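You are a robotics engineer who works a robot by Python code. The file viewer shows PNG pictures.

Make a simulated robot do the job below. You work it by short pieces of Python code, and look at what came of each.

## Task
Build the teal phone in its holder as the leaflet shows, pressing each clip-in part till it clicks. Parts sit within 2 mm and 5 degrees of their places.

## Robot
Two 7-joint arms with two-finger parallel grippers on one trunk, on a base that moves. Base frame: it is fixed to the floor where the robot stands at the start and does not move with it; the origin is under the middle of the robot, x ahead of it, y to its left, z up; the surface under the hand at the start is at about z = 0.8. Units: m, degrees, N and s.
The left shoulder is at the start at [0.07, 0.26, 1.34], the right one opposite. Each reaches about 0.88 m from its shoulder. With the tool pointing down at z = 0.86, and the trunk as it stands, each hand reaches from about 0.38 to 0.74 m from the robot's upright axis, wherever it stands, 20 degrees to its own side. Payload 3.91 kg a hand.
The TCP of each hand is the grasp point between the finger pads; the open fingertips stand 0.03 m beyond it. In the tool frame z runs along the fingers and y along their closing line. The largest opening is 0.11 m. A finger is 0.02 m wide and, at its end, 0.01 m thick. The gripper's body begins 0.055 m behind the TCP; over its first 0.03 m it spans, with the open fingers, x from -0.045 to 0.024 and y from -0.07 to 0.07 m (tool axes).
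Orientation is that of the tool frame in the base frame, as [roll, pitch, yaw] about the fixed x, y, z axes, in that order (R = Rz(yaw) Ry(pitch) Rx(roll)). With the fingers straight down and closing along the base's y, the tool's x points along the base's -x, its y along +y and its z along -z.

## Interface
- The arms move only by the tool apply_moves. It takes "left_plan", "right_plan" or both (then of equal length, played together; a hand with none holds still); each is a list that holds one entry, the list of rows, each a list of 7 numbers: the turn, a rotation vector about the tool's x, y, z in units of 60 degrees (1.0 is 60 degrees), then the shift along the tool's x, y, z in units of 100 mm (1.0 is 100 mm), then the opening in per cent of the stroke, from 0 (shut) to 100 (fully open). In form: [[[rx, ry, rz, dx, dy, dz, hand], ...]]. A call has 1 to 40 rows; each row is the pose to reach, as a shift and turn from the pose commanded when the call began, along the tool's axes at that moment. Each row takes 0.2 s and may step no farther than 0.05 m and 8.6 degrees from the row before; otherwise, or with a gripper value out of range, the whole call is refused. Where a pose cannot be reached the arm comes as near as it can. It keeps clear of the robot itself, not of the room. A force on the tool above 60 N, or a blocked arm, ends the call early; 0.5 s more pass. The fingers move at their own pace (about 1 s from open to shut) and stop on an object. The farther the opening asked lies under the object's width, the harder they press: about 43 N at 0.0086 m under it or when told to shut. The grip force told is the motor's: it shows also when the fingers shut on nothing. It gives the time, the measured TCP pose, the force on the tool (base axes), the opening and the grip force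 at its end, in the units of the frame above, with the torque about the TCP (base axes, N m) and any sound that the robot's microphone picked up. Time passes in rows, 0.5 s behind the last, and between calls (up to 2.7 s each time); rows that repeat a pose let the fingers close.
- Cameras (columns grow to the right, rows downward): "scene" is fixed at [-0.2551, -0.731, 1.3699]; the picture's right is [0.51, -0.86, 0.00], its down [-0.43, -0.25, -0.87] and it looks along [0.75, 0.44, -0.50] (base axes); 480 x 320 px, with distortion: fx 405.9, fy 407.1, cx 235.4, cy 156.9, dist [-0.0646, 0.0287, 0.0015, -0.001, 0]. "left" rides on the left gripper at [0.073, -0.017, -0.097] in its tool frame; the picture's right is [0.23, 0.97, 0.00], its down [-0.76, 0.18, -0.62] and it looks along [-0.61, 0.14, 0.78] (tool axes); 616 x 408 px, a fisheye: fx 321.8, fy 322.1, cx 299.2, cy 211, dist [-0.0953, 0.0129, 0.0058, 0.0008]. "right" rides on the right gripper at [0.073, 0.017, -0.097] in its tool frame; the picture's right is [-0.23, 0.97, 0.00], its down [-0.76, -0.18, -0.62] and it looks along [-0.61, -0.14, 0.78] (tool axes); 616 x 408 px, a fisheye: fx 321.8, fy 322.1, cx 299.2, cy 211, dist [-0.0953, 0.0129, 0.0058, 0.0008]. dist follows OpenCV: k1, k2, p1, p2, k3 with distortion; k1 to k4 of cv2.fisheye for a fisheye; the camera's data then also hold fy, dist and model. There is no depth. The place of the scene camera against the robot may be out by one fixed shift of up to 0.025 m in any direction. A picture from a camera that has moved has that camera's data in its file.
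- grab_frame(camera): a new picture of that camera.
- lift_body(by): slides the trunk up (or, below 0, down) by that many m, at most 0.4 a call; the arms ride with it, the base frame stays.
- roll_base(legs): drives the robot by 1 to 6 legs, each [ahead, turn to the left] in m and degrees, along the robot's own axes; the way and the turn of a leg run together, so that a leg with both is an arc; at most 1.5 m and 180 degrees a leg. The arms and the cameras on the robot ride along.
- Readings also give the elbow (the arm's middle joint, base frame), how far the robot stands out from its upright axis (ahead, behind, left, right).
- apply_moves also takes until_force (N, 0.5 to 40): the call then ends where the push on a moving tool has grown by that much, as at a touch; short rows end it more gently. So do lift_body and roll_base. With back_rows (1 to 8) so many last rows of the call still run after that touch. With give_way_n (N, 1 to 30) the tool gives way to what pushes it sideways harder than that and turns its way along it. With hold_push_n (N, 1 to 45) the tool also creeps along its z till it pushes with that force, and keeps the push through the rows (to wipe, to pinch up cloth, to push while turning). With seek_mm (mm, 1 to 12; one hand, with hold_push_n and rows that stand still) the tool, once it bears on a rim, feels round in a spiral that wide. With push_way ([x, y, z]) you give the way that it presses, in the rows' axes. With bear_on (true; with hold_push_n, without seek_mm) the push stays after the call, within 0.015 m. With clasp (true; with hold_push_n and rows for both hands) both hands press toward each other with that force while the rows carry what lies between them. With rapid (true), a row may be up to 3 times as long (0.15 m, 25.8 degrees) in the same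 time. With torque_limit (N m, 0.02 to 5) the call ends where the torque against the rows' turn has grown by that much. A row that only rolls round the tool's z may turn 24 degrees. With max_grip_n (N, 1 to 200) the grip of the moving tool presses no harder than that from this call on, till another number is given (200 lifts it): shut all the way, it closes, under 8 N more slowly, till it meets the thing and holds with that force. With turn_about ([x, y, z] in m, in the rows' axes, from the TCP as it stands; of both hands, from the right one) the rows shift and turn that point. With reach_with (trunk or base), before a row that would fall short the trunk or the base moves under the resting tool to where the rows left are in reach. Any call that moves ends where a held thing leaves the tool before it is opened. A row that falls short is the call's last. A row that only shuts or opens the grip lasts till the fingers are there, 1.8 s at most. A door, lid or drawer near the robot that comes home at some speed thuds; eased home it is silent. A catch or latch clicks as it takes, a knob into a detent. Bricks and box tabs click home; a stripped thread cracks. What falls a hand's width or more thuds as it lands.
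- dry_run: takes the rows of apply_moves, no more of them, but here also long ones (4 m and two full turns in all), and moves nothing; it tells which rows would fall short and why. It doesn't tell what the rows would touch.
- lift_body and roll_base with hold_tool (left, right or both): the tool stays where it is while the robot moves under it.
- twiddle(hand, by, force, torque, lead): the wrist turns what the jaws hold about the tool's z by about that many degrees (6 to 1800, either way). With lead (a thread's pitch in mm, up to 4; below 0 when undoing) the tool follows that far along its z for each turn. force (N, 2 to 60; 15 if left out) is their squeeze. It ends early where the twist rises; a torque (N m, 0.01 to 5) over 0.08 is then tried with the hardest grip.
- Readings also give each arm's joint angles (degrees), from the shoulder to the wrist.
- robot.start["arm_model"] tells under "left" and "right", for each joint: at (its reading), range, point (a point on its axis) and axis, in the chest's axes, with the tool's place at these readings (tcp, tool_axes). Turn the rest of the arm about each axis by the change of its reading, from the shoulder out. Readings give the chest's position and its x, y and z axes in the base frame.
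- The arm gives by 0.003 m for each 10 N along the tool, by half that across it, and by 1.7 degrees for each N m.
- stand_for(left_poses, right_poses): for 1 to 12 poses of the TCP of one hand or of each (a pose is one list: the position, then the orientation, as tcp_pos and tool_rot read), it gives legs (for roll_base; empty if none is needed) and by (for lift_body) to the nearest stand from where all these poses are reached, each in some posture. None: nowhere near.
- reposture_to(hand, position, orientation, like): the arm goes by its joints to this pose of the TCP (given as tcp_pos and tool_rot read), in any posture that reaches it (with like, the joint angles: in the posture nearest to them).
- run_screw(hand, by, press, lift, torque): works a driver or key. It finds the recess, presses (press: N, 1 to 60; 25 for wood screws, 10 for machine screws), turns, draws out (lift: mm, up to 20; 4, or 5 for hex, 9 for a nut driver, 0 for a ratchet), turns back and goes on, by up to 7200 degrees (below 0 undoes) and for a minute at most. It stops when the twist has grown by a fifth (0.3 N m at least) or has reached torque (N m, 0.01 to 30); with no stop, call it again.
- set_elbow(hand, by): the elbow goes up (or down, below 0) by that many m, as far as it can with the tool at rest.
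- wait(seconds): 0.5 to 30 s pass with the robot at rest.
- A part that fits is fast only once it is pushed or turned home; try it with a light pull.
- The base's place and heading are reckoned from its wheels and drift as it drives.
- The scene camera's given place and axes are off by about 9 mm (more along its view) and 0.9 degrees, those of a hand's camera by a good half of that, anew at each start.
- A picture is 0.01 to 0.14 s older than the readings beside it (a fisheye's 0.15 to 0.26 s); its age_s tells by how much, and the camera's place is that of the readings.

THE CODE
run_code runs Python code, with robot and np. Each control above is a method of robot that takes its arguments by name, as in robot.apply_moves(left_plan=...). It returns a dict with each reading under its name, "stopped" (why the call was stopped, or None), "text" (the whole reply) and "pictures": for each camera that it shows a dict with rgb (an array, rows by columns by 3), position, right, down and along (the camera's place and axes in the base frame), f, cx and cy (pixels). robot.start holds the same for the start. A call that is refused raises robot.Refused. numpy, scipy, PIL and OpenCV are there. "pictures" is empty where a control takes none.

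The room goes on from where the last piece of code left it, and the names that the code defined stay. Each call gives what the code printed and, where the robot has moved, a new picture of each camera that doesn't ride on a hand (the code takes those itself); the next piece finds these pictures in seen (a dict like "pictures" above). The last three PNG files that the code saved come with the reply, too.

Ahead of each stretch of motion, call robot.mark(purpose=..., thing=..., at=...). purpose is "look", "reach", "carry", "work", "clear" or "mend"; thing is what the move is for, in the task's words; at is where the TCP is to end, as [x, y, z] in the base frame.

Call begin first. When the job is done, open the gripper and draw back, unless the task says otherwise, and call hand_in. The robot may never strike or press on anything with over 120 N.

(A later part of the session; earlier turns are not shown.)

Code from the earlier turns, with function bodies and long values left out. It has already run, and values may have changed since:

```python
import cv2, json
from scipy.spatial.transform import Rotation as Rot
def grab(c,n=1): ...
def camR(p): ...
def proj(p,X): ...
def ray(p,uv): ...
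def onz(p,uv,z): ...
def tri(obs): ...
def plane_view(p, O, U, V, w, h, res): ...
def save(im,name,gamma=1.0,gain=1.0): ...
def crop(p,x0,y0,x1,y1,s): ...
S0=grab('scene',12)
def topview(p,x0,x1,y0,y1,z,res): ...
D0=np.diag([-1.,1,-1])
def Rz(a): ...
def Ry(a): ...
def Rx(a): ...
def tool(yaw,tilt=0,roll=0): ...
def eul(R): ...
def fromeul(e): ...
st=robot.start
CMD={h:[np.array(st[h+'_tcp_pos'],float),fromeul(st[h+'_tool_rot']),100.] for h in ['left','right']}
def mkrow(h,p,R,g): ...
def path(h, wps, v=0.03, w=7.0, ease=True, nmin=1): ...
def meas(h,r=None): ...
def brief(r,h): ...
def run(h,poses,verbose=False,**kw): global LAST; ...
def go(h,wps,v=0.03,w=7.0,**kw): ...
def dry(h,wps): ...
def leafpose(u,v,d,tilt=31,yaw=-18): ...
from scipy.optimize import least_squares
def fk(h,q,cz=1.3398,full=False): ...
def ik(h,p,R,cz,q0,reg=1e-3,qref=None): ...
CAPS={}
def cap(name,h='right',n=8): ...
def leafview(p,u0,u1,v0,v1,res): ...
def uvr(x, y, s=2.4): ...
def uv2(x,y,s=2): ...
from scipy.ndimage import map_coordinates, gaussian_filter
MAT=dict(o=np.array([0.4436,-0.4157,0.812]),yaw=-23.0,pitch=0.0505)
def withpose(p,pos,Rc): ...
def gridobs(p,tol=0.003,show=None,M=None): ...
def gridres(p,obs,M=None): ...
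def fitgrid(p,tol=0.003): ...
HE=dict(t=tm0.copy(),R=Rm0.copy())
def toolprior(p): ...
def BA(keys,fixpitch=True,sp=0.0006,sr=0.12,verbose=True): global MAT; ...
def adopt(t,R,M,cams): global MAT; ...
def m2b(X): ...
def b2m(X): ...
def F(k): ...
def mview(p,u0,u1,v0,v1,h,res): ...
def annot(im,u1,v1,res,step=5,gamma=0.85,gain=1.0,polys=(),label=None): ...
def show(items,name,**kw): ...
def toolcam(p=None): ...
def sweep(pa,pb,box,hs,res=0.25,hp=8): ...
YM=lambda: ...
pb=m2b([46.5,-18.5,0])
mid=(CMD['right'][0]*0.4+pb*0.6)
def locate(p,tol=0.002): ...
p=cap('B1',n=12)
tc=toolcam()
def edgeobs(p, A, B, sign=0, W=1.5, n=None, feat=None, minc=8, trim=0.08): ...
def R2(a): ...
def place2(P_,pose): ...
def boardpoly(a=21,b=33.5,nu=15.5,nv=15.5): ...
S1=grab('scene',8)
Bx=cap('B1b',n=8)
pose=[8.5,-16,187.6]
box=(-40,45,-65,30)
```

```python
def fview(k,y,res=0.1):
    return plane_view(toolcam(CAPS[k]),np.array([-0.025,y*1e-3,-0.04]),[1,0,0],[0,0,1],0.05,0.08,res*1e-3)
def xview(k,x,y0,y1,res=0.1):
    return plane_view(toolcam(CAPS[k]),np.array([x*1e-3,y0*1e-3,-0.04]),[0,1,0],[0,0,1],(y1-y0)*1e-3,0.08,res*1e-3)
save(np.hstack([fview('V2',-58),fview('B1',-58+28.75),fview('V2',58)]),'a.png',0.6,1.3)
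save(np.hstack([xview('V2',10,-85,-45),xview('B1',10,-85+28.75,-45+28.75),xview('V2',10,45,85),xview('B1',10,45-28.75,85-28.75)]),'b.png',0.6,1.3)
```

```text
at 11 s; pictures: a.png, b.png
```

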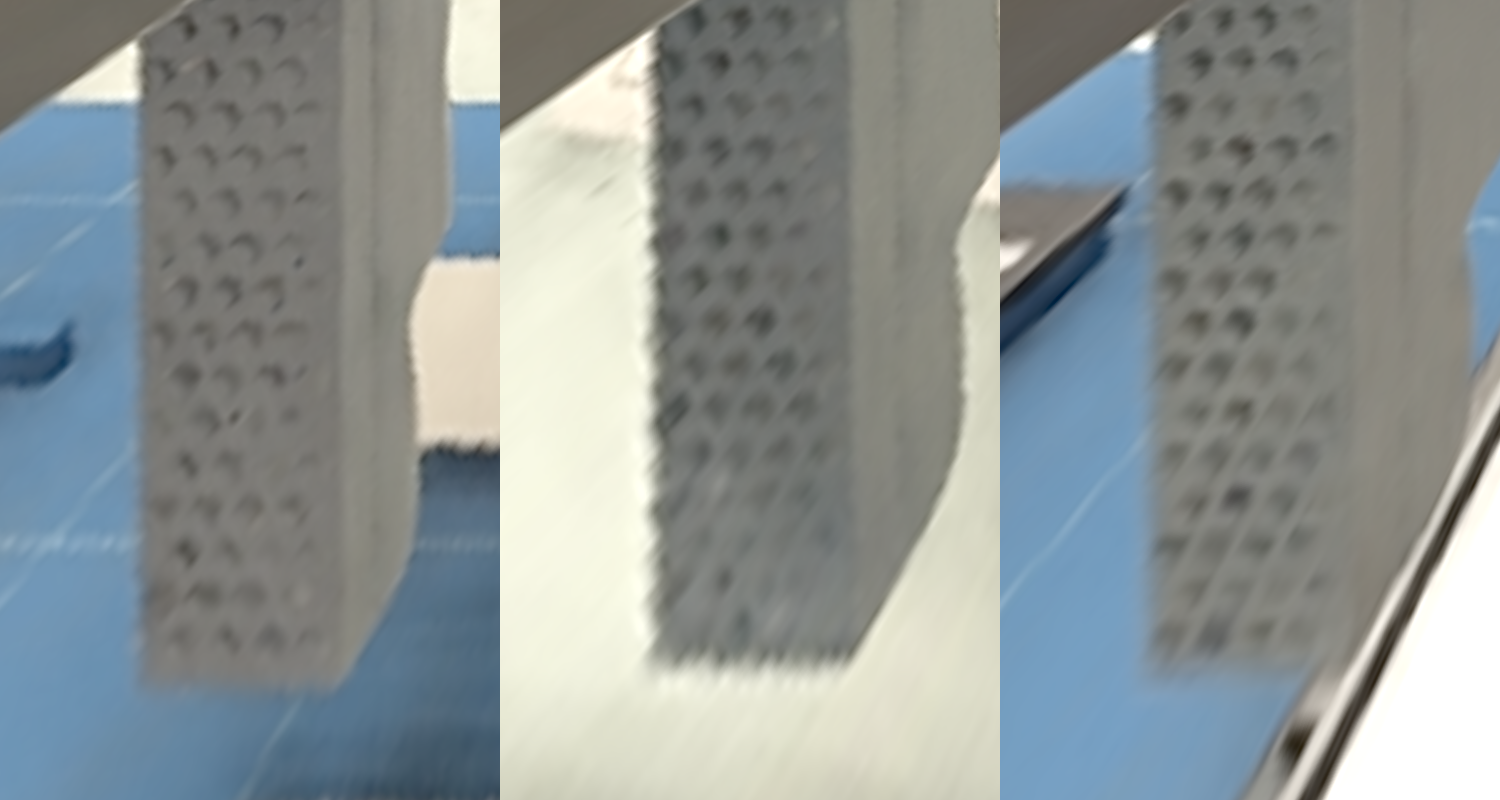

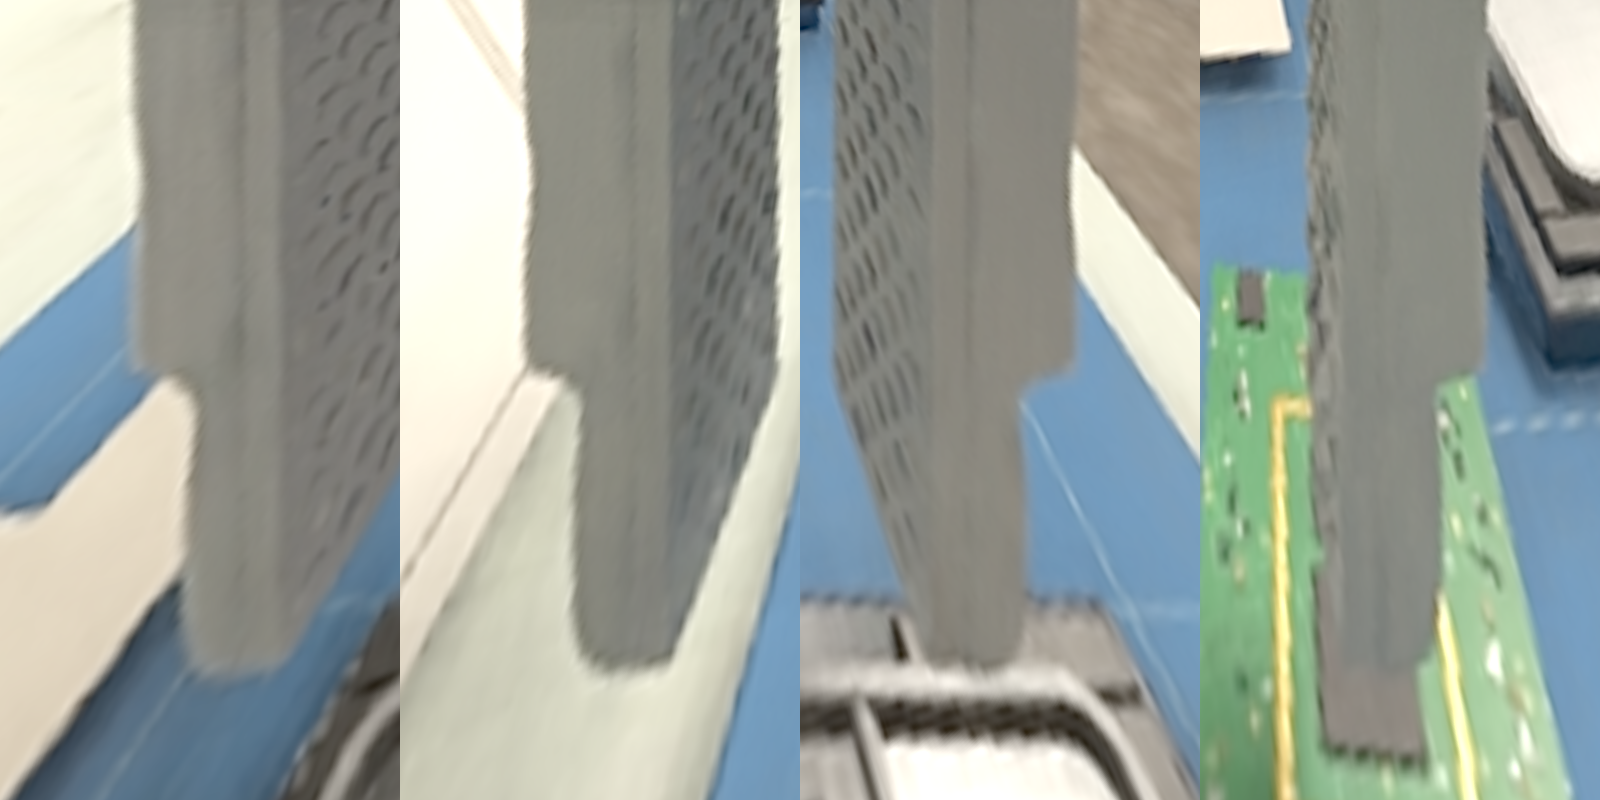

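```python
KEYS=['R0','V1','V2','B1']
TIP=0.0285
def toolM(k):
    p=CAPS[k]; tp,tR=p['tp'],p['tR']; tip=b2m(tp+tR[:,2]*TIP); Rm=Rz(MAT['yaw']).T@tR@D0
    e=eul(Rm); return tip,e   # tip centre in mat mm ; roll,pitch,yaw of the hand in the mat frame
def dM(d): return Rz(MAT['yaw'])@np.array(d,float)*1e-3
def aim(k,tip,yaw,level=0.0,h='right'):
    # commanded pose that brings the tip (seen in capture k) to tip/yaw in the mat frame
    t0,e0=toolM(k); cp,cR=CAPS[k]['cmd']
    dy=(yaw-e0[2]+180)%360-180
    R=Rz(dy)@cR
    if level:
        Rw=Rz(MAT['yaw'])@Rz(yaw)@D0; Rn=Rz(dy)@CAPS[k]['tR']
        R=Rot.from_rotvec(Rot.from_matrix(Rw@Rn.T).as_rotvec()*level).as_matrix()@R
    ctip=cp+cR[:,2]*TIP+dM(np.array(tip)-t0)
    return ctip-R[:,2]*TIP,R
def down(h,d,step,g=None):
    p,R,g0=CMD[h]; n=int(np.ceil(d/step)); return [(p-np.array([0,0,1e-3*d*(i+1)/n]),R,g0 if g is None else g) for i in range(n)]
def snap(name,n=10,tol=0.002,ba=True):
    p=cap(name,n=n); locate(p,tol)
    if name not in KEYS: KEYS.append(name)
    adopt(*BA(KEYS,verbose=False)); t,e=toolM(name); print(name,'tip',t.round(2),'rpy',e.round(2)); return p
for k in KEYS: print(k,*[x.round(2) for x in toolM(k)])
P_,R_=aim('B1',[8.9,-15.3,4.5],97.6)
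robot.mark(purpose='reach',thing='main board',at=(P_-[0,0,0.0045]).tolist())
r=go('right',[(P_+[0,0,0.012],R_,None),(P_,R_,None)],v=0.015)
p=snap('B2')
show([(F('B2'),box,1,0.09)],'a.png',polys=[(place2(boardpoly(20.75,33.3,16.4,15.8),[8.9,-15.3,187.6]),(255,0,0))])
```

```text
R0 [-17.65 -61.64 275.67] [-0.1   0.04 22.8 ]
V1 [-59.98 -50.02  97.97] [-0.29  0.07 63.02]
V2 [-96.13  81.84  42.69] [7.000e-02 0.000e+00 8.995e+01]
B1 [ 45.25 -18.04  23.35] [2.400e-01 9.000e-02 9.376e+01]
t 11.9 stop None | pos [0.4499, -0.4349, 0.8474] rot [179.6, 0.0, -105.5] F [-0.2, -0.7, 0.2] M [-0.03, 0.01, 0.03] w 0.0525 g 0.1 q [64.9, 55.0, -98.9, 89.0, -60.1, -13.4, 47.0]
   extra {"right joints allow a turn about the tool's z of": [130.0, -230.0]}
n 76 76 rms 0.185 dpos [-0.62  1.21  0.92] drot [-0.01 -0.08 -0.02]
HE dt [ 1.18 -0.37  0.03] +- [0.7 0.7 4. ] drot [ 0.73 -0.57 -0.15] mat [ 0.4455 -0.4172  0.8134] -22.88 0.05 +- [0.64 0.72 4.01 3.82 0.01] cost 89.4
B2 tip [  9.79 -14.48   6.23] rpy [ 0.23 -0.   97.41]
at 12 s; pictures: scene, a.png
```

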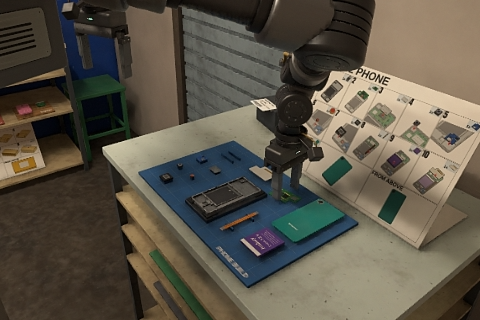

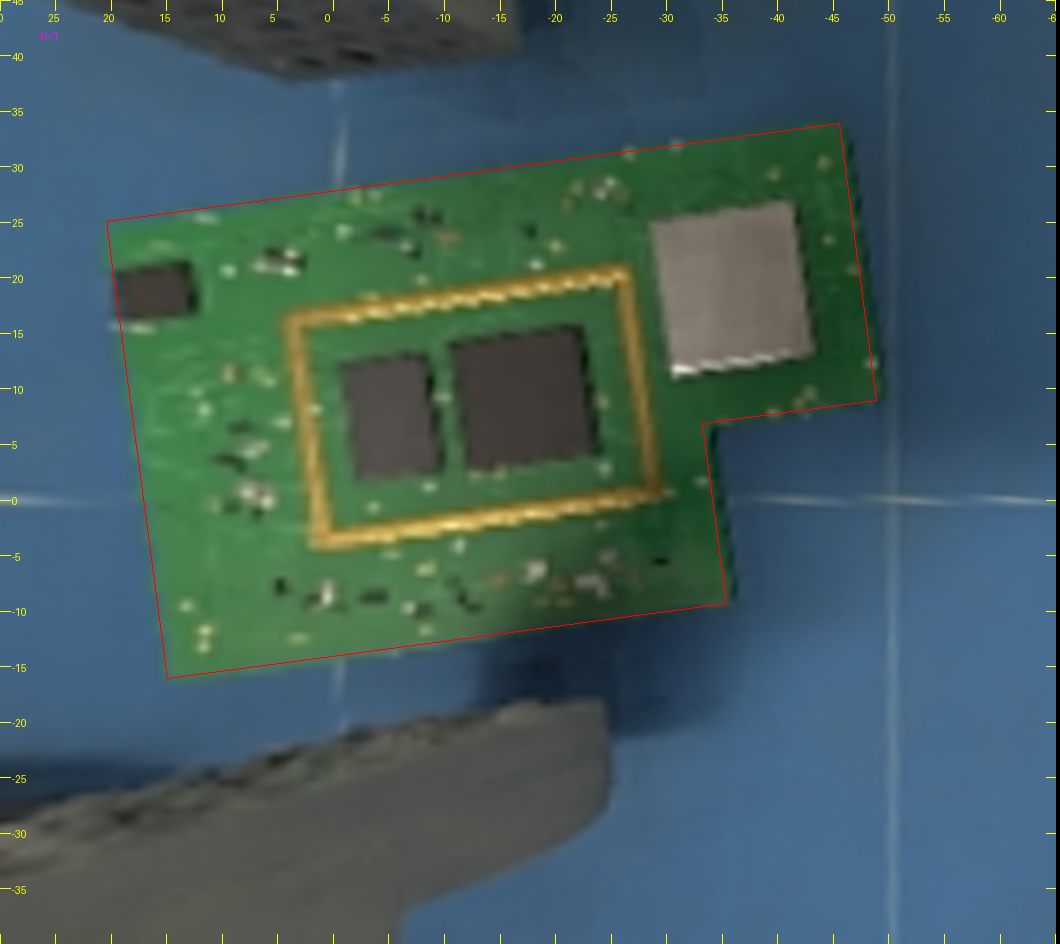

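```python
P_,R_=aim('B2',[8.9,-15.3,3.5],97.6,level=1)
g=CMD['right'][2]
poses=[(P_,R_,g)]+[(P_-np.array([0,0,0.0007*(i+1)]),R_,g) for i in range(12)]
r=run('right',poses,until_force=2.0,verbose=True)
p=snap('B3')
```

```text
t 15.0 stop stopped in row 13 (right hand): the force on the tool changed by as much as was asked; the commanded pose now lies on the row's line, as far along as the tool got | pos [0.4478, -0.4345, 0.8383] rot [180.0, -0.1, -105.2] F [0.2, 0.8, 1.1] M [0.03, 0.0, -0.04] w 0.0525 g 0.4 q [63.7, 54.8, -99.0, 88.3, -58.6, -13.9, 45.9]
   extra {"right joints allow a turn about the tool's z of": [130.0, -230.0], 'stopped in row 13 (right hand)': "the force on the tool changed by as much as was asked; the commanded pose now lies on the row's line, as far along as the tool got"}
t: 15.0
left_tcp_pos: [0.3125, -0.0538, 1.1059]
left_tool_rot: [-180.0, 0.0, 180.0]
left_ft_force: [-0.5, 0.3, -0.5]
left_moment: [0.0, 0.0, -0.03]
left_gripper_width: 0.11
left_grasp_force: 0.0
left_joint angles: [116.2, -14.8, -107.4, 119.3, -56.9, 10.9, -136.6]
left_elbow: [0.3946, 0.1341, 1.4894]
right_tcp_pos: [0.4478, -0.4345, 0.8383]
right_tool_rot: [180.0, -0.1, -105.2]
right_ft_force: [0.2, 0.8, 1.1]
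right_moment: [0.03, 0.0, -0.04]
right_gripper_width: 0.0525
right_grasp_force: 0.4
right_joint angles: [63.7, 54.8, -99.0, 88.3, -58.6, -13.9, 45.9]
right_elbow: [0.2856, -0.551, 1.227]
right joints allow a turn about the tool's z of: [130.0, -230.0]
trunk travel left (down, up): [-0.85, 0.09]
robot x, y, heading: [-0.0004, 0.0007, -0.2]
stands out: [0.514, 0.284, 0.329, 0.625]
chest position: [-0.0005, -0.0007, 1.3398]
chest axes: [[1.0, 0.0, 0.0], [0.0, 1.0, 0.0002], [0.0, -0.0002, 1.0]]
stopped in row 13 (right hand): the force on the tool changed by as much as was asked; the commanded pose now lies on the row's line, as far along as the tool got
n 71 71 rms 0.178 dpos [-0.67  0.13 -1.07] drot [ 0.01 -0.02  0.02]
HE dt [ 0.97 -0.33 -0.06] +- [0.66 0.67 4.  ] drot [ 0.74 -0.58 -0.19] mat [ 0.4457 -0.417   0.8137] -22.85 0.05 +- [0.6  0.67 4.01 3.73 0.01] cost 100.0
B3 tip [  8.41 -16.35  -4.38] rpy [-5.000e-02  2.000e-02  9.767e+01]
at 15 s; pictures: scene
```

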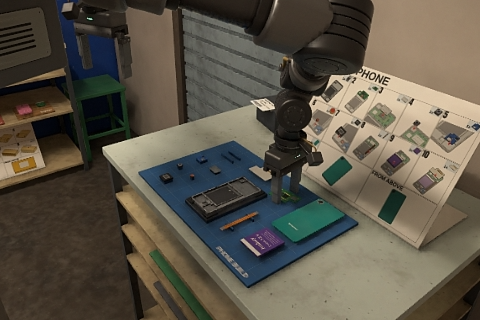

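```python
show([(F('B3'),box,0,0.09)],'a.png',polys=[(place2(boardpoly(20.75,33.3,16.4,15.8),[8.9,-15.3,187.6]),(255,0,0))],gamma=0.7)
print(b2m(F('B3')['position']))
```

```text
[  1.62595514 -92.23820981 121.33248753]
at 15 s; pictures: a.png
```

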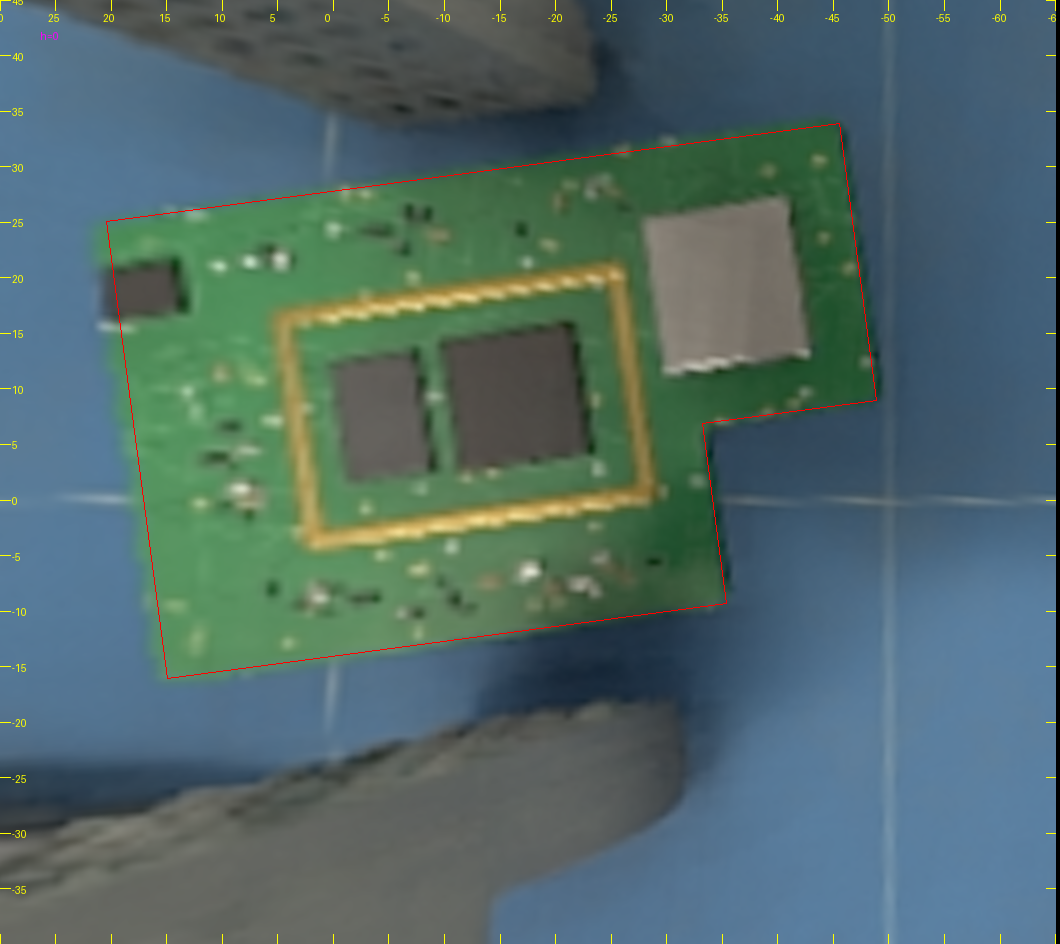

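```python
TIPV=np.array([0.0012,0.0005,0.0241])
def toolM(k):
    p=CAPS[k]; tp,tR=p['tp'],p['tR']; tip=b2m(tp+tR@TIPV); Rm=Rz(MAT['yaw']).T@tR@D0
    return tip,eul(Rm)
def aim(k,tip,yaw,level=0.0,h='right'):
    t0,e0=toolM(k); cp,cR=CAPS[k]['cmd']
    dy=(yaw-e0[2]+180)%360-180
    R=Rz(dy)@cR
    if level:
        Rw=Rz(MAT['yaw'])@Rz(yaw)@D0; Rn=Rz(dy)@CAPS[k]['tR']
        R=Rot.from_rotvec(Rot.from_matrix(Rw@Rn.T).as_rotvec()*level).as_matrix()@R
    ctip=cp+cR@TIPV+dM(np.array(tip)-t0)
    return ctip-R@TIPV,R
def brief(r,h):
    print('t',r['t'],'stop',r['stopped'],'| pos',r[h+'_tcp_pos'],'rot',r[h+'_tool_rot'],'F',r[h+'_ft_force'],'M',r[h+'_moment'],'w',r[h+'_gripper_width'],'g',r[h+'_grasp_force'],'q',r[h+'_joint angles'])
    ex={k:v for k,v in r.items() if k not in st and 'joints allow' not in k and not k.startswith('stopped in')}
    if ex: print('   extra',ex)
    for l in r['text'].split('\n'):
        if ':' not in l and l.strip(): print('   >>',l)
def grip(g,n=1,h='right',**kw):
    p,R,_=CMD[h]; return run(h,[(p,R,g)]*n,**kw)
r=grip(0,max_grip_n=12)
p=snap('B4')
show([(F('B4'),box,1,0.09)],'a.png',gamma=0.7)
```

```text
t 16.3 stop None | pos [0.4481, -0.4345, 0.8383] rot [180.0, -0.1, -105.2] F [0.7, 0.5, 0.6] M [-0.03, -0.01, 0.01] w 0.041 g 11.5 q [63.7, 54.8, -99.0, 88.2, -58.6, -13.9, 45.9]
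   extra {'left_mean force': [-0.34, -0.11, 0.16], 'right_mean force': [-0.08, 0.01, 0.38]}
n 72 72 rms 0.168 dpos [-0.51 -0.03 -0.93] drot [ 0.04 -0.02 -0.01]
HE dt [ 0.87 -0.31 -0.09] +- [0.63 0.66 4.  ] drot [ 0.74 -0.58 -0.21] mat [ 0.4458 -0.4169  0.8138] -22.82 0.05 +- [0.58 0.64 4.   3.68 0.01] cost 109.5
B4 tip [  8.38 -17.63  -0.09] rpy [-2.000e-02 -2.000e-02  9.763e+01]
at 16 s; pictures: scene, a.png
```

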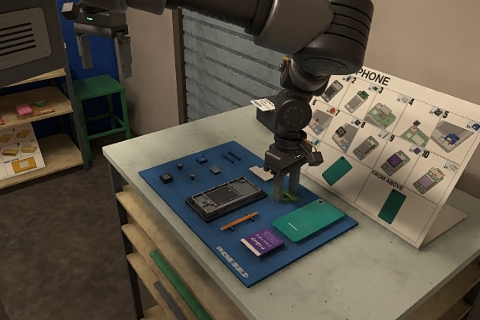

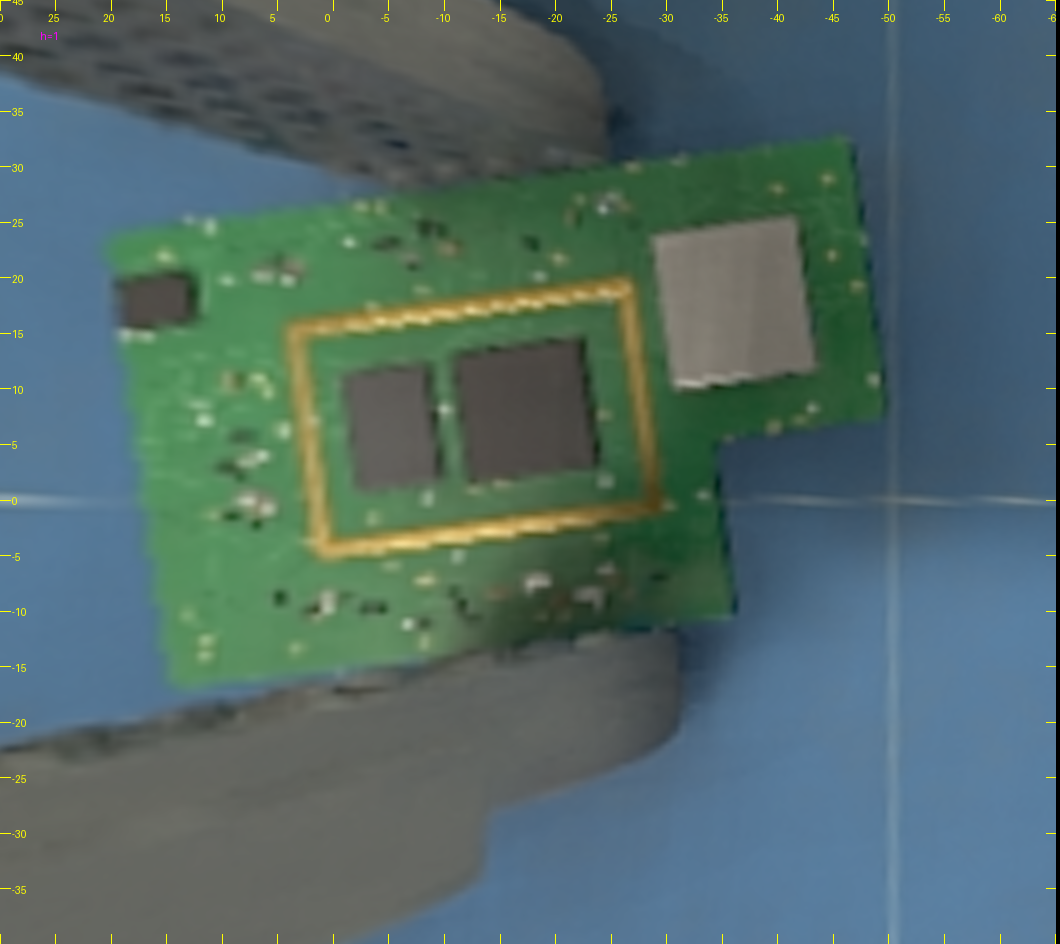

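```python
def fitpoly(items,polyf,x0,dims0,h,fitdims=False,W=1.2,feat=None,sign=0,minc=8,skip=(),verbose=True,iters=3):
    # items: pictures. polygon edges -> pose (u,v,yaw) [and dims]
    x=np.r_[x0,dims0].astype(float)
    for it in range(iters):
        P_=place2(polyf(*x[3:]),x[:3]); obs=[]
        for p in items:
            for i in range(len(P_)):
                if i in skip: continue
                e=edgeobs(p,[*P_[i],h],[*P_[(i+1)%len(P_)],h],sign=sign,W=W,feat=feat,minc=minc)
                obs+=[(i,*o[3:5]) for o in e]
        obs=np.array(obs); idx=obs[:,0].astype(int)
        def res(y):
            P_=place2(polyf(*(y[3:] if fitdims else dims0)),y[:3]); A=P_[idx];B=P_[(idx+1)%len(P_)]; d=B-A; d/=np.linalg.norm(d,axis=1)[:,None]
            return (obs[:,1]-A[:,0])*-d[:,1]+(obs[:,2]-A[:,1])*d[:,0]
        s=least_squares(lambda y:np.r_[res(y),(y-np.r_[x0,dims0])*0.01],x,loss='cauchy',f_scale=0.15); x=s.x
    r=res(x)
    if verbose: print('pose',x[:3].round(2),'dims',x[3:].round(2),'edges',[(i,int((idx==i).sum()),round(float(np.median(r[idx==i])),2)) for i in np.unique(idx)])
    return x
xb=fitpoly([F('B2'),F('B3')],boardpoly,[8.9,-15.3,187.6],[20.75,33.3,16.4,15.8],1.0,True,feat=[0,1,-1])
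BD=xb[3:]
xb4=fitpoly([F('B4')],boardpoly,[8,-15.3,187.4],BD,1.0,False,feat=[0,1,-1])
def rect(a,b): return np.array([[a,-b],[a,b],[-a,b],[-a,-b]])
def ridge(p,A,B,feat,W=2.0):
    A=np.array(A,float);B=np.array(B,float);L=np.linalg.norm(B-A); d=(B-A)/L; nr=np.array([-d[1],d[0],0]); offs=np.linspace(-W,W,81)
    X=A+np.linspace(.15,.85,40)[:,None,None]*L*d+offs[None,:,None]*nr; uv=proj(p,m2b(X))
    pr=map_coordinates(p['rgb']@np.array(feat,float),[uv[...,1],uv[...,0]],order=1).mean(0); pr=pr-max(pr[:5].mean(),pr[-5:].mean())
    w=np.clip(pr-0.4*pr.max(),0,None); return (w*offs).sum()/w.sum(),(pr>0.5*pr.max()).sum()*(offs[1]-offs[0])
G=place2(rect(10,15)+[-0.5,-2.5],xb[:3])
for k in ('B2','B3'): print([np.round(ridge(F(k),[*G[i],1.1],[*G[(i+1)%4],1.1],[1,0,-0.5]),2) for i in range(4)])
def inhand(k,pose,h):
    # part pose (mat) -> pose relative to the fingertips (hand axes)
    t,e=toolM(k); d=(np.array(pose[:2])-t[:2])@R2(e[2]); return np.r_[d,pose[2]-e[2],h-t[2]]
IH=inhand('B4',xb4[:3],1.0); print('in hand',IH)
def tipfor(IH,target):
    yaw=target[2]-IH[2]; return np.array(target[:2])-R2(yaw)@IH[:2],yaw
tp_,yw=tipfor(IH,[-60,50,360]); print(tp_,yw)
Pt,Rt=aim('B4',[*tp_,25],yw)
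robot.mark(purpose='carry',thing='main board',at=Pt.tolist())
p0,R0c,_=CMD['right']; y0=toolM('B4')[1][2]
wps=[(p0+[0,0,0.012],R0c,0),(p0+[0,0,0.032],Rz(15)@R0c,0),((p0+Pt)/2*[1,1,0]+[0,0,p0[2]+0.04],Rz((yw-y0)/2)@R0c,0),(Pt+[0,0,0.008],Rz(-5)@Rt,0),(Pt,Rt,0)]
r=go('right',wps,v=0.015,w=8.2)
p=snap('B5')
save(np.rot90(crop(p,0,0,616,408,2.4),2),'a.png',0.85)
```

```text
pose [  8.91 -15.59 188.19] dims [20.83 33.73 15.94 15.91] edges [(np.int64(0), 34, 0.01), (np.int64(1), 10, 0.0), (np.int64(2), 10, 0.0), (np.int64(3), 16, -0.0), (np.int64(4), 44, -0.01), (np.int64(5), 26, -0.01)]
pose [  7.89 -15.78 187.53] dims [20.83 33.73 15.94 15.91] edges [(np.int64(0), 14, 0.11), (np.int64(1), 5, -0.03), (np.int64(2), 5, -0.01), (np.int64(3), 8, -0.0), (np.int64(4), 22, 0.03), (np.int64(5), 13, 0.01)]
[array([-0.7,  1.4]), array([0.5 , 1.45]), array([0.69, 1.5 ]), array([-0.53,  1.55])]
[array([-0.71,  1.4 ]), array([0.55, 1.45]), array([0.69, 1.45]), array([-0.61,  1.5 ])]
in hand [ 1.89470994  0.24394613 89.89832914  1.08691195]
[-60.24730789  51.89427408] 270.1016708643942
t 21.6 stop None | pos [0.4087, -0.3479, 0.8643] rot [-179.7, 0.2, 67.4] F [-0.9, -0.5, -0.2] M [-0.06, 0.01, 0.02] w 0.041 g 11.0 q [75.8, 48.6, -117.1, 106.5, -55.8, -18.8, -103.2]
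n 86 86 rms 0.196 dpos [-2.8  -0.4  -0.32] drot [ 0.04 -0.21 -0.06]
HE dt [ 0.31 -1.16 -0.12] +- [0.31 0.47 4.  ] drot [ 0.71 -0.57 -0.19] mat [ 0.4467 -0.4168  0.8139] -22.84 0.05 +- [0.31 0.32 4.   3.63 0.01] cost 126.4
B5 tip [-61.79  48.99  25.58] rpy [-2.000e-01 -5.000e-02 -8.975e+01]
at 22 s; pictures: scene, a.png
```

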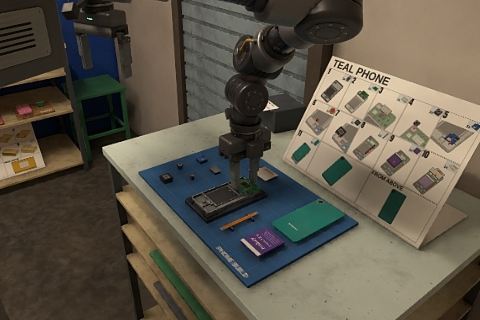

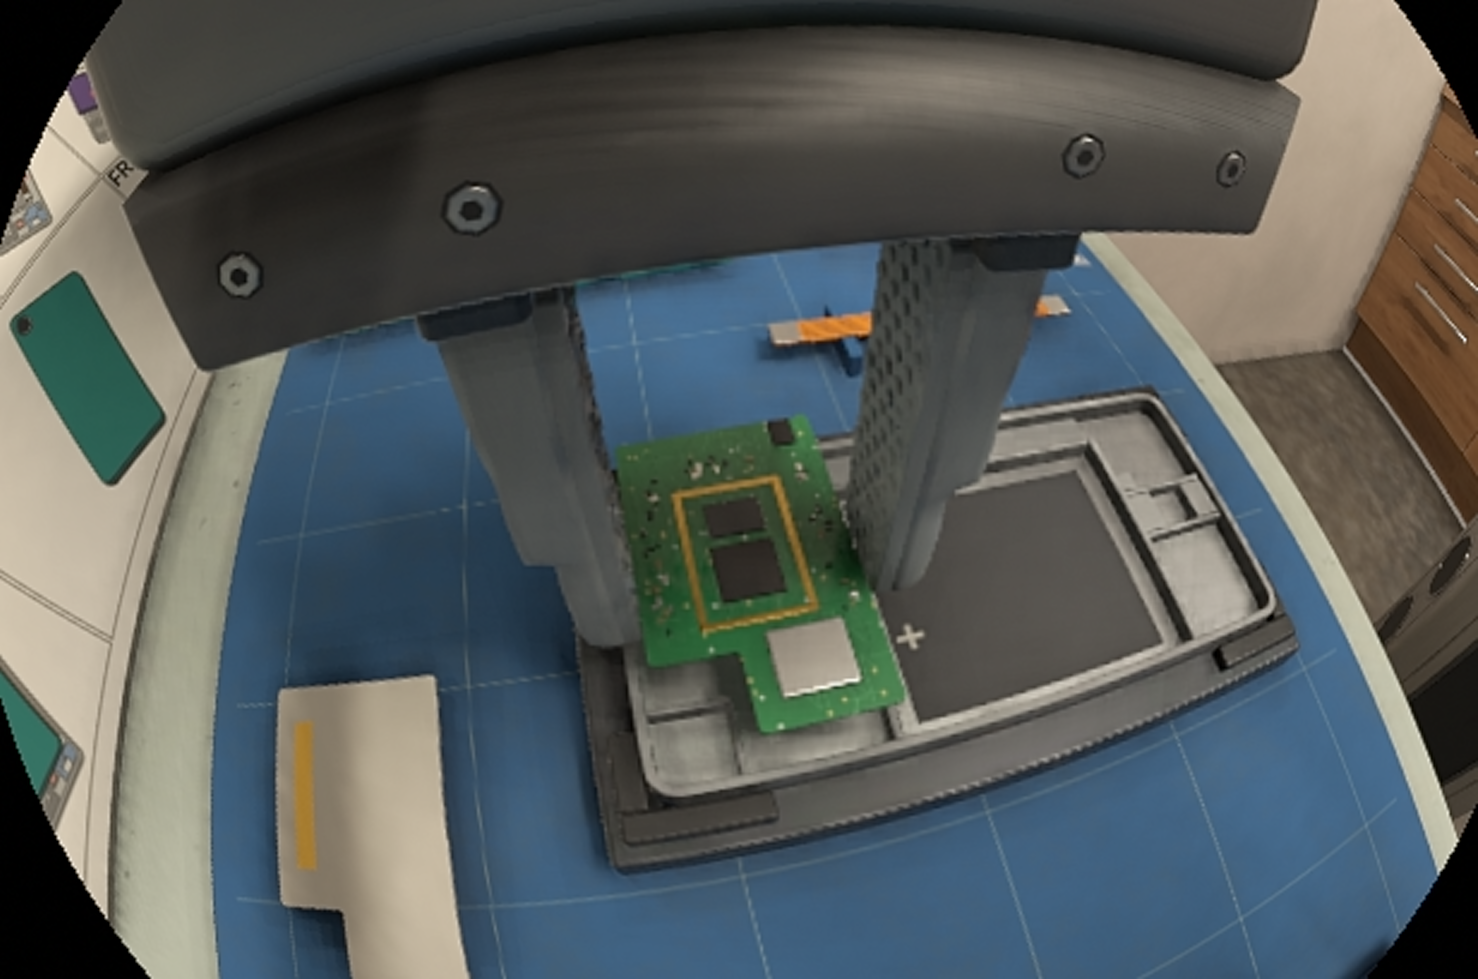

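```python
# freeze the hand frame relative to the camera
p=F('B4'); Rc=camR(p); xb4=fitpoly([p],boardpoly,xb4[:3],BD,1.0,False,feat=[0,1,-1])
t_,e_=toolM('B4'); print(t_,e_)
tipm=np.r_[xb4[:2]-R2(e_[2])@np.array([1.9,0.0]),0.0]
TIPC=Rc.T@(m2b(tipm)-p['position']); RHC=Rc.T@CAPS['B4']['tR']
def toolM(k):
    p=F(k); Rc=camR(p); return b2m(p['position']+Rc@TIPC),eul(Rz(MAT['yaw']).T@Rc@RHC@D0)
TIPV=HE['t']+HE['R']@TIPC; print('TIPV',TIPV*1e3)
IH=inhand('B4',xb4[:3],1.0); print(IH)
for k in ('B4','B5'): print(k,*[x.round(2) for x in toolM(k)],b2m(F(k)['position']).round(1))
box=(-187,-30,5,95)
show([(F('V2'),box,18.7,0.12),(F('B5'),box,18.7,0.12)],'a.png',step=5)
# slip check: gold frame in raw pixels
def handview(k,z=1.0,res=0.1,half=(40,30)):
    p=F(k); Rc=camR(p); Rt=Rc@RHC; o=p['position']+Rc@TIPC-Rt[:,2]*z*1e-3
    return plane_view(p,o-Rt[:,0]*half[0]*1e-3+Rt[:,1]*half[1]*1e-3,-Rt[:,1],Rt[:,0],2*half[1]*1e-3,2*half[0]*1e-3,res*1e-3)
def shift(a,b,box):
    x0,y0,x1,y1=box; f=lambda i:(gaussian_filter(i.mean(-1),1.5)-gaussian_filter(i.mean(-1),12)).astype(np.float32)
    A,B=f(a)[y0:y1,x0:x1],f(b)[y0:y1,x0:x1]; Wm=np.eye(2,3,dtype=np.float32)
    cc,Wm=cv2.findTransformECC(A,B,Wm,cv2.MOTION_AFFINE); c=np.array([(x1-x0)/2,(y1-y0)/2,1]); return round(cc,3),(Wm@c-c[:2]).round(2),Wm[:,:2].round(4).tolist()
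a,b=handview('B4'),handview('B5'); print(shift(a,b,(130,80,470,700)))
save(np.hstack([a,b]),'b.png',0.8)
```

```text
pose [  7.89 -15.78 187.53] dims [20.83 33.73 15.94 15.91] edges [(np.int64(0), 14, 0.12), (np.int64(1), 5, -0.03), (np.int64(2), 5, -0.01), (np.int64(3), 8, 0.0), (np.int64(4), 22, 0.03), (np.int64(5), 13, 0.01)]
[  7.65238796 -18.25616715  -0.09213381] [-4.29729857e-02 -2.99265824e-02  9.76545895e+01]
TIPV [ 0.68065124 -0.0656962  24.0085617 ]
[1.90000000e+00 2.83744773e-14 8.98764556e+01 1.00000000e+00]
B4 [  8.14 -17.67   0.  ] [-4.000e-02 -3.000e-02  9.765e+01] [  1.9 -92.2 121.2]
B5 [-62.35  48.47  25.67] [-2.000e-01 -5.000e-02 -8.975e+01] [-46.2 121.7 146.8]
(0.722, array([1.81, 0.67]), [[1.0026999711990356, -0.0003000000142492354], [0.0007999999797903001, 1.0039000511169434]])
at 22 s; pictures: a.png, b.png
```

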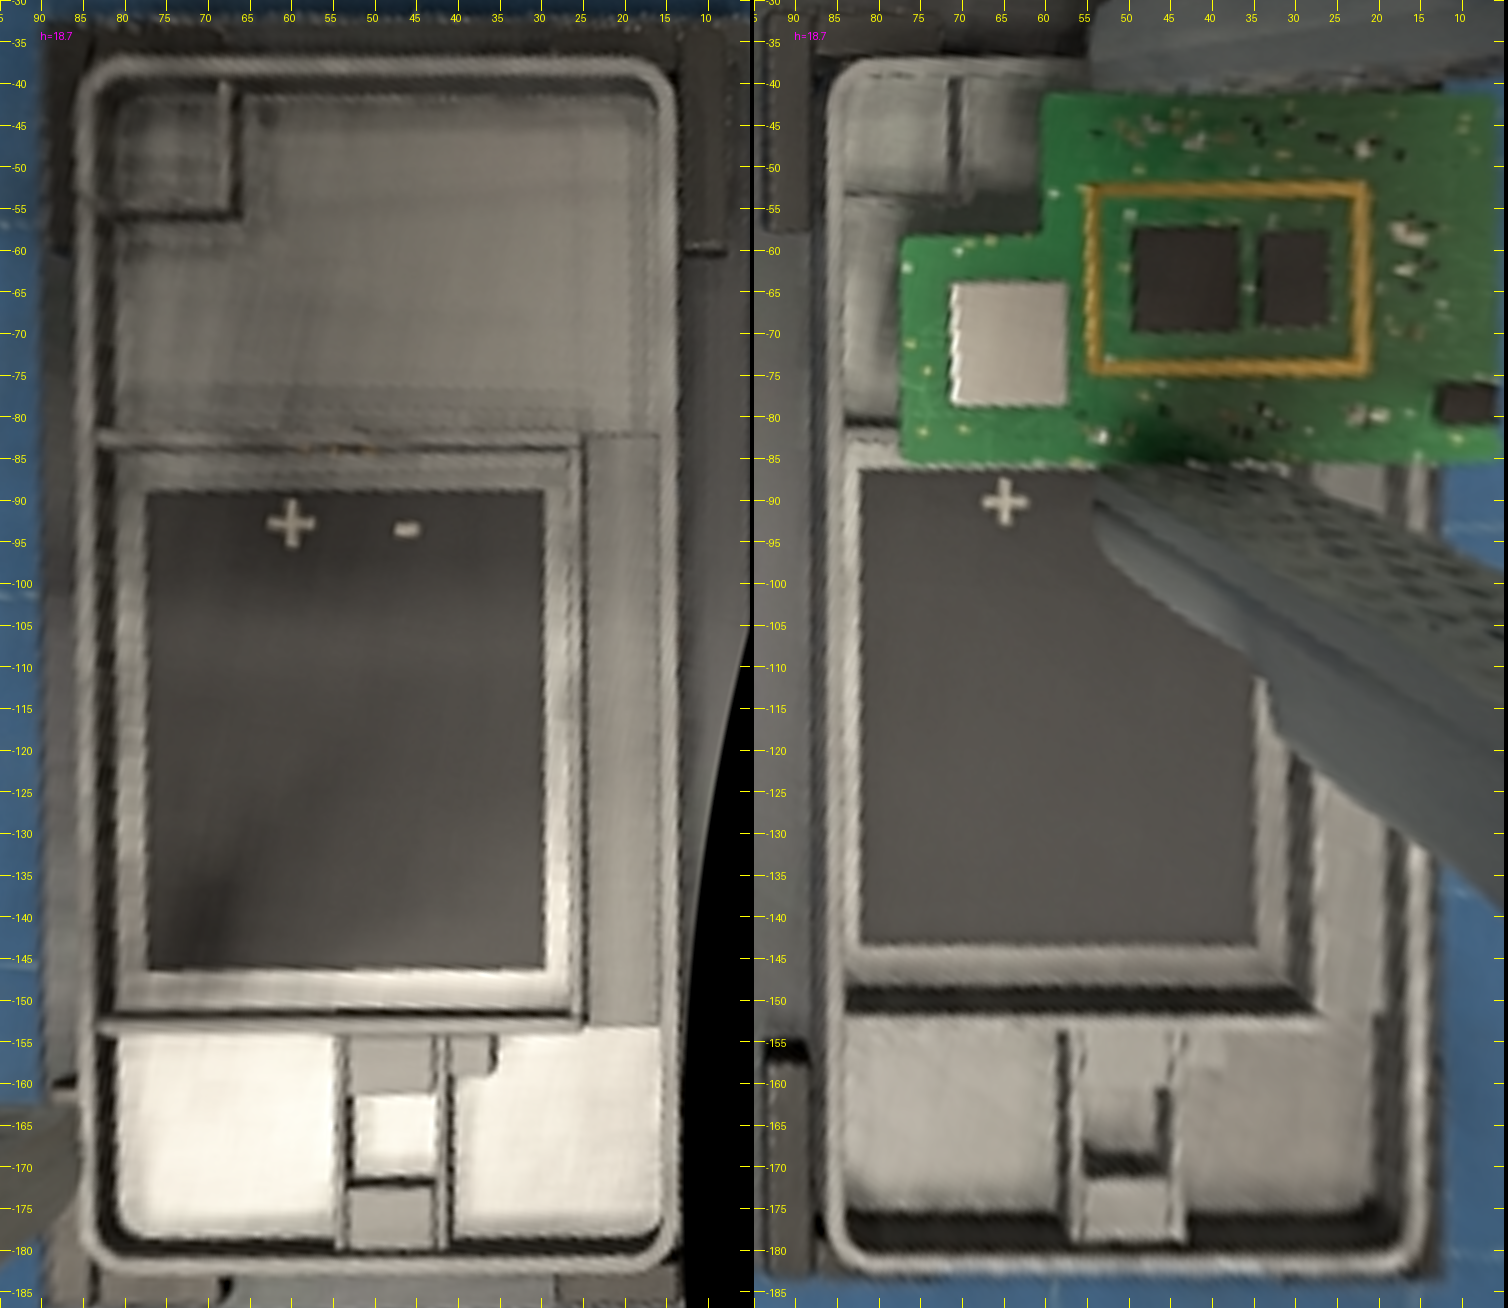

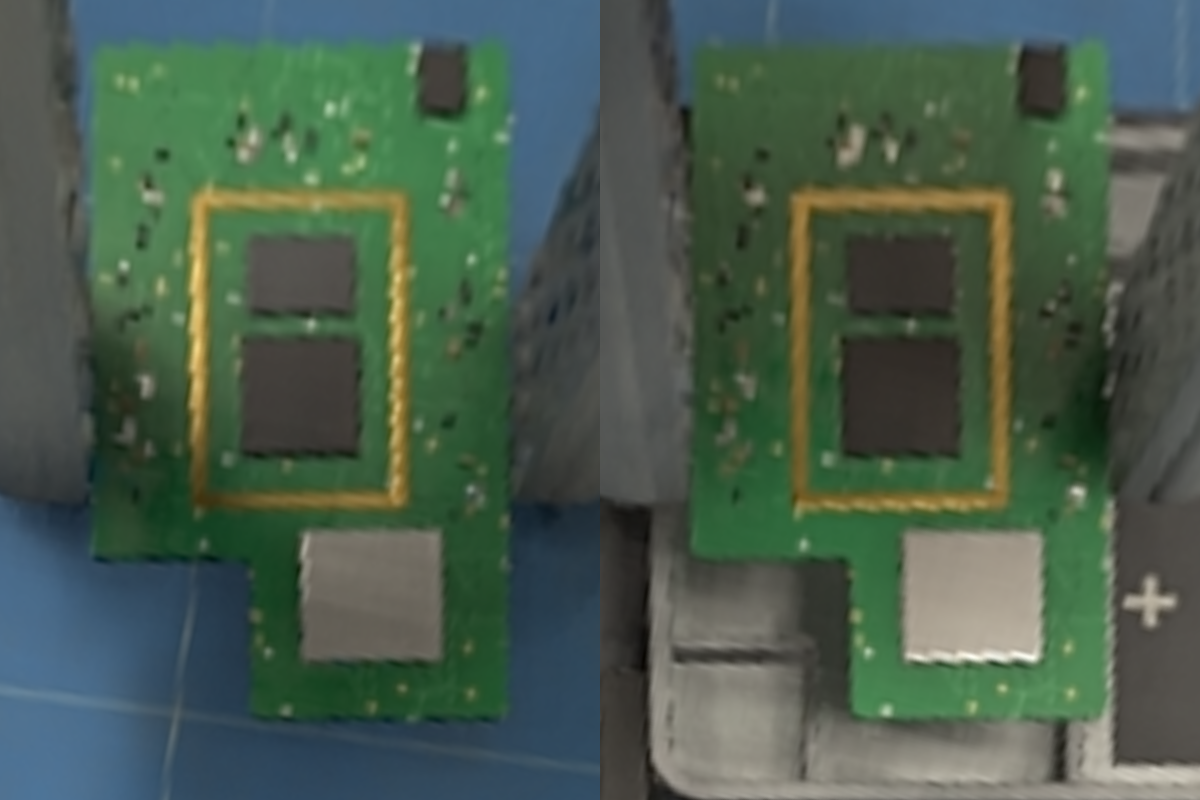

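```python
from scipy.signal import find_peaks
def prof(p,axis,lo,hi,a0,a1,h,feat=None,res=0.04):
    s=np.arange(lo,hi,res); al=np.linspace(a0,a1,max(10,int(abs(a1-a0)*4)))
    X=np.zeros((len(al),len(s),3)); X[...,axis]=s[None]; X[...,1-axis]=al[:,None]; X[...,2]=h
    uv=proj(p,m2b(X)); im=p['rgb'].mean(-1) if feat is None else p['rgb']@np.array(feat,float)
    return s,map_coordinates(im,[uv[...,1],uv[...,0]],order=1).mean(0)
def edges(k,axis,lo,hi,a0,a1,h,thr=12,feat=None):
    s,pr=prof(F(k),axis,lo,hi,a0,a1,h,feat); g=np.gradient(gaussian_filter(pr,3,mode='nearest'),s); out=[]
    for sg in (1,-1):
        for i in find_peaks(g*sg,height=thr,prominence=thr*0.6)[0]:
            l=i;r=i
            while l>0 and g[l]*sg>0.6*g[i]*sg: l-=1
            while r<len(s)-1 and g[r]*sg>0.6*g[i]*sg: r+=1
            w=np.clip(g[l:r+1]*sg-0.6*g[i]*sg,0,None); out.append((round(float((w*s[l:r+1]).sum()/w.sum()),2),int(g[i])))
    c=b2m(F(k)['position']); print(f'{k} {"uv"[axis]} @{a0}..{a1} h{h} cam({c[axis]:.0f},{c[2]:.0f}):',sorted(out))
H=18.7
print('left wall');  [edges(k,1,76,90,-135,-95,H) for k in ('V2','B5')]; [edges(k,1,76,90,-78,-60,H) for k in ('V2','V1','B5')]
print('right wall'); [edges(k,1,10,32,-148,-135,H) for k in ('V2','V1','B5','B1')]; [edges(k,1,10,22,-78,-48,H) for k in ('V2','V1','B1')]
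print('top wall'); [edges(k,0,-45,-33,25,60,H) for k in ('V2','V1')]; [edges(k,0,-60,-33,73,80,H) for k in ('V2','V1','B5')];edges('B1',0,-45,-33,22,35,H)
print('rib'); [edges(k,0,-92,-77,30,48,H) for k in ('V2','V1','B1')]; [edges(k,0,-92,-77,78.5,82,H) for k in ('V2','B5')]
print('bottom'); [edges(k,0,-186,-174,58,76,H) for k in ('V2','V1','B5','B1')]; [edges(k,0,-186,-174,22,38,H) for k in ('V2','V1','B5','B1')]
print('cam wall'); [edges(k,1,62,75,-52,-43,H) for k in ('V2','V1','B5')]
```

```text
left wall
V2 v @-135..-95 h18.7 cam(7,168): [(77.67, 77), (81.05, -84), (83.67, 77), (85.68, -44), (89.41, -12)]
B5 v @-135..-95 h18.7 cam(122,147): [(82.46, 128), (84.12, -43), (86.28, -95), (88.35, 45)]
V2 v @-78..-60 h18.7 cam(7,168): [(81.17, -45), (83.81, 56), (85.78, -52)]
V1 v @-78..-60 h18.7 cam(-109,224): [(78.96, -38), (83.58, 46), (86.03, -27)]
B5 v @-78..-60 h18.7 cam(122,147): [(77.27, -30), (80.38, 19), (84.15, -47), (84.97, 21), (86.25, -81), (87.49, -14), (88.37, 34)]
right wall
V2 v @-148..-135 h18.7 cam(7,168): [(11.85, 43), (13.74, 156), (15.52, -65), (16.43, 42), (24.37, -106), (25.33, 127), (26.9, 98), (29.53, -167)]
V1 v @-148..-135 h18.7 cam(-109,224): [(13.71, 77), (22.79, -79), (25.0, 73), (27.07, -58)]
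B5 v @-148..-135 h18.7 cam(122,147): [(12.34, -15), (14.24, 63), (16.57, -75), (19.42, 61), (27.98, -67), (31.11, 48)]
B1 v @-148..-135 h18.7 cam(-94,149): [(13.76, 81), (21.98, -75), (24.71, 81), (26.53, -46)]
V2 v @-78..-48 h18.7 cam(7,168): [(13.9, 102), (15.83, -18), (17.37, -14), (19.57, 17)]
V1 v @-78..-48 h18.7 cam(-109,224): [(13.89, 57)]
B1 v @-78..-48 h18.7 cam(-94,149): [(13.95, 78), (15.82, 38)]
top wall
V2 u @25..60 h18.7 cam(-113,168): [(-41.35, -32), (-38.87, 52), (-36.82, -64)]
V1 u @25..60 h18.7 cam(-110,224): [(-40.9, -31), (-39.09, 41), (-36.95, -47)]
V2 u @73..80 h18.7 cam(-113,168): [(-56.73, -28), (-55.22, 31), (-41.44, -13), (-38.95, 40), (-36.73, -50)]
V1 u @73..80 h18.7 cam(-110,224): [(-54.08, -13), (-41.05, -25), (-39.05, 55), (-36.95, -50)]
B5 u @73..80 h18.7 cam(-46,147): [(-58.42, -24), (-53.83, -12), (-52.92, 38), (-50.07, 16), (-39.41, -24), (-38.65, 29), (-36.92, -123), (-36.01, 16)]
B1 u @22..35 h18.7 cam(34,149): [(-38.82, -49), (-36.81, -100)]
rib
V2 u @30..48 h18.7 cam(-113,168): [(-88.69, 63), (-86.1, 12), (-84.37, -52), (-83.3, 54), (-82.0, -15), (-81.07, 14)]
V1 u @30..48 h18.7 cam(-110,224): [(-88.6, 61), (-84.47, -26), (-83.26, 16)]
B1 u @30..48 h18.7 cam(34,149): [(-82.97, 55), (-80.93, -78), (-77.32, 68)]
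V2 u @78.5..82 h18.7 cam(-113,168): [(-84.6, -13), (-83.33, 41), (-81.82, -23)]
B5 u @78.5..82 h18.7 cam(-46,147): [(-86.18, 119), (-83.26, -62), (-82.58, 15), (-81.33, -96), (-79.9, 57)]
bottom
V2 u @58..76 h18.7 cam(-113,168): [(-182.83, 54), (-180.96, -113), (-178.5, 146), (-175.83, 31)]
V1 u @58..76 h18.7 cam(-110,224): [(-182.86, 61), (-180.9, -75), (-178.92, 80), (-175.87, 14)]
B5 u @58..76 h18.7 cam(-46,147): [(-182.67, 52), (-180.66, -80), (-175.21, 58)]
B1 u @58..76 h18.7 cam(34,149): [(-182.92, 19), (-180.29, -41)]
V2 u @22..38 h18.7 cam(-113,168): [(-182.66, 69), (-180.79, -131), (-178.36, 132), (-175.81, 36)]
V1 u @22..38 h18.7 cam(-110,224): [(-182.69, 44), (-180.8, -87), (-178.92, 93), (-175.66, 16)]
B5 u @22..38 h18.7 cam(-46,147): [(-182.7, 50), (-180.65, -66), (-175.24, 41)]
B1 u @22..38 h18.7 cam(34,149): [(-182.7, 31), (-180.22, -52)]
cam wall
V2 v @-52..-43 h18.7 cam(7,168): [(65.85, -31), (67.51, 44), (68.78, -14)]
V1 v @-52..-43 h18.7 cam(-109,224): [(63.82, -47), (66.83, 42)]
B5 v @-52..-43 h18.7 cam(122,147): [(69.46, 13), (70.25, -66), (71.84, 80)]
at 22 s; pictures: none, as the robot has not moved
```

```python
def partpose(k,IH):
    t,e=toolM(k); return np.r_[t[:2]+R2(e[2])@IH[:2],(e[2]+IH[2]+180)%360-180,t[2]+IH[3]]
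IH[0]-=0.05; 
TB=[-60.25,50.1,0.15]
tp_,yw=tipfor(IH,TB)
Pt,Rt=aim('B5',[*tp_,20.0],yw,level=1)
r=go('right',[(Pt+[0,0,0.002],Rt,0),(Pt,Rt,0)],v=0.004)
p=snap('B6'); print('part',partpose('B6',IH).round(2))
```

```text
t 22.9 stop None | pos [0.4129, -0.3449, 0.856] rot [-179.7, 0.2, 67.3] F [-0.5, -0.1, -0.2] M [-0.01, 0.01, -0.03] w 0.041 g 11.3 q [75.1, 47.6, -116.9, 105.1, -55.2, -18.7, -103.4]
n 88 88 rms 0.193 dpos [-1.2  -0.45  0.67] drot [ 0.07 -0.14  0.06]
HE dt [ 0.12 -1.33 -0.13] +- [0.25 0.44 4.  ] drot [ 0.69 -0.56 -0.19] mat [ 0.4469 -0.4167  0.8139] -22.84 0.05 +- [0.26 0.25 4.   3.62 0.01] cost 141.5
B6 tip [-60.62  53.17  19.15] rpy [-2.100e-01 -1.000e-02 -8.971e+01]
part [-60.61  51.32   0.16  20.15]
at 23 s; pictures: scene
```

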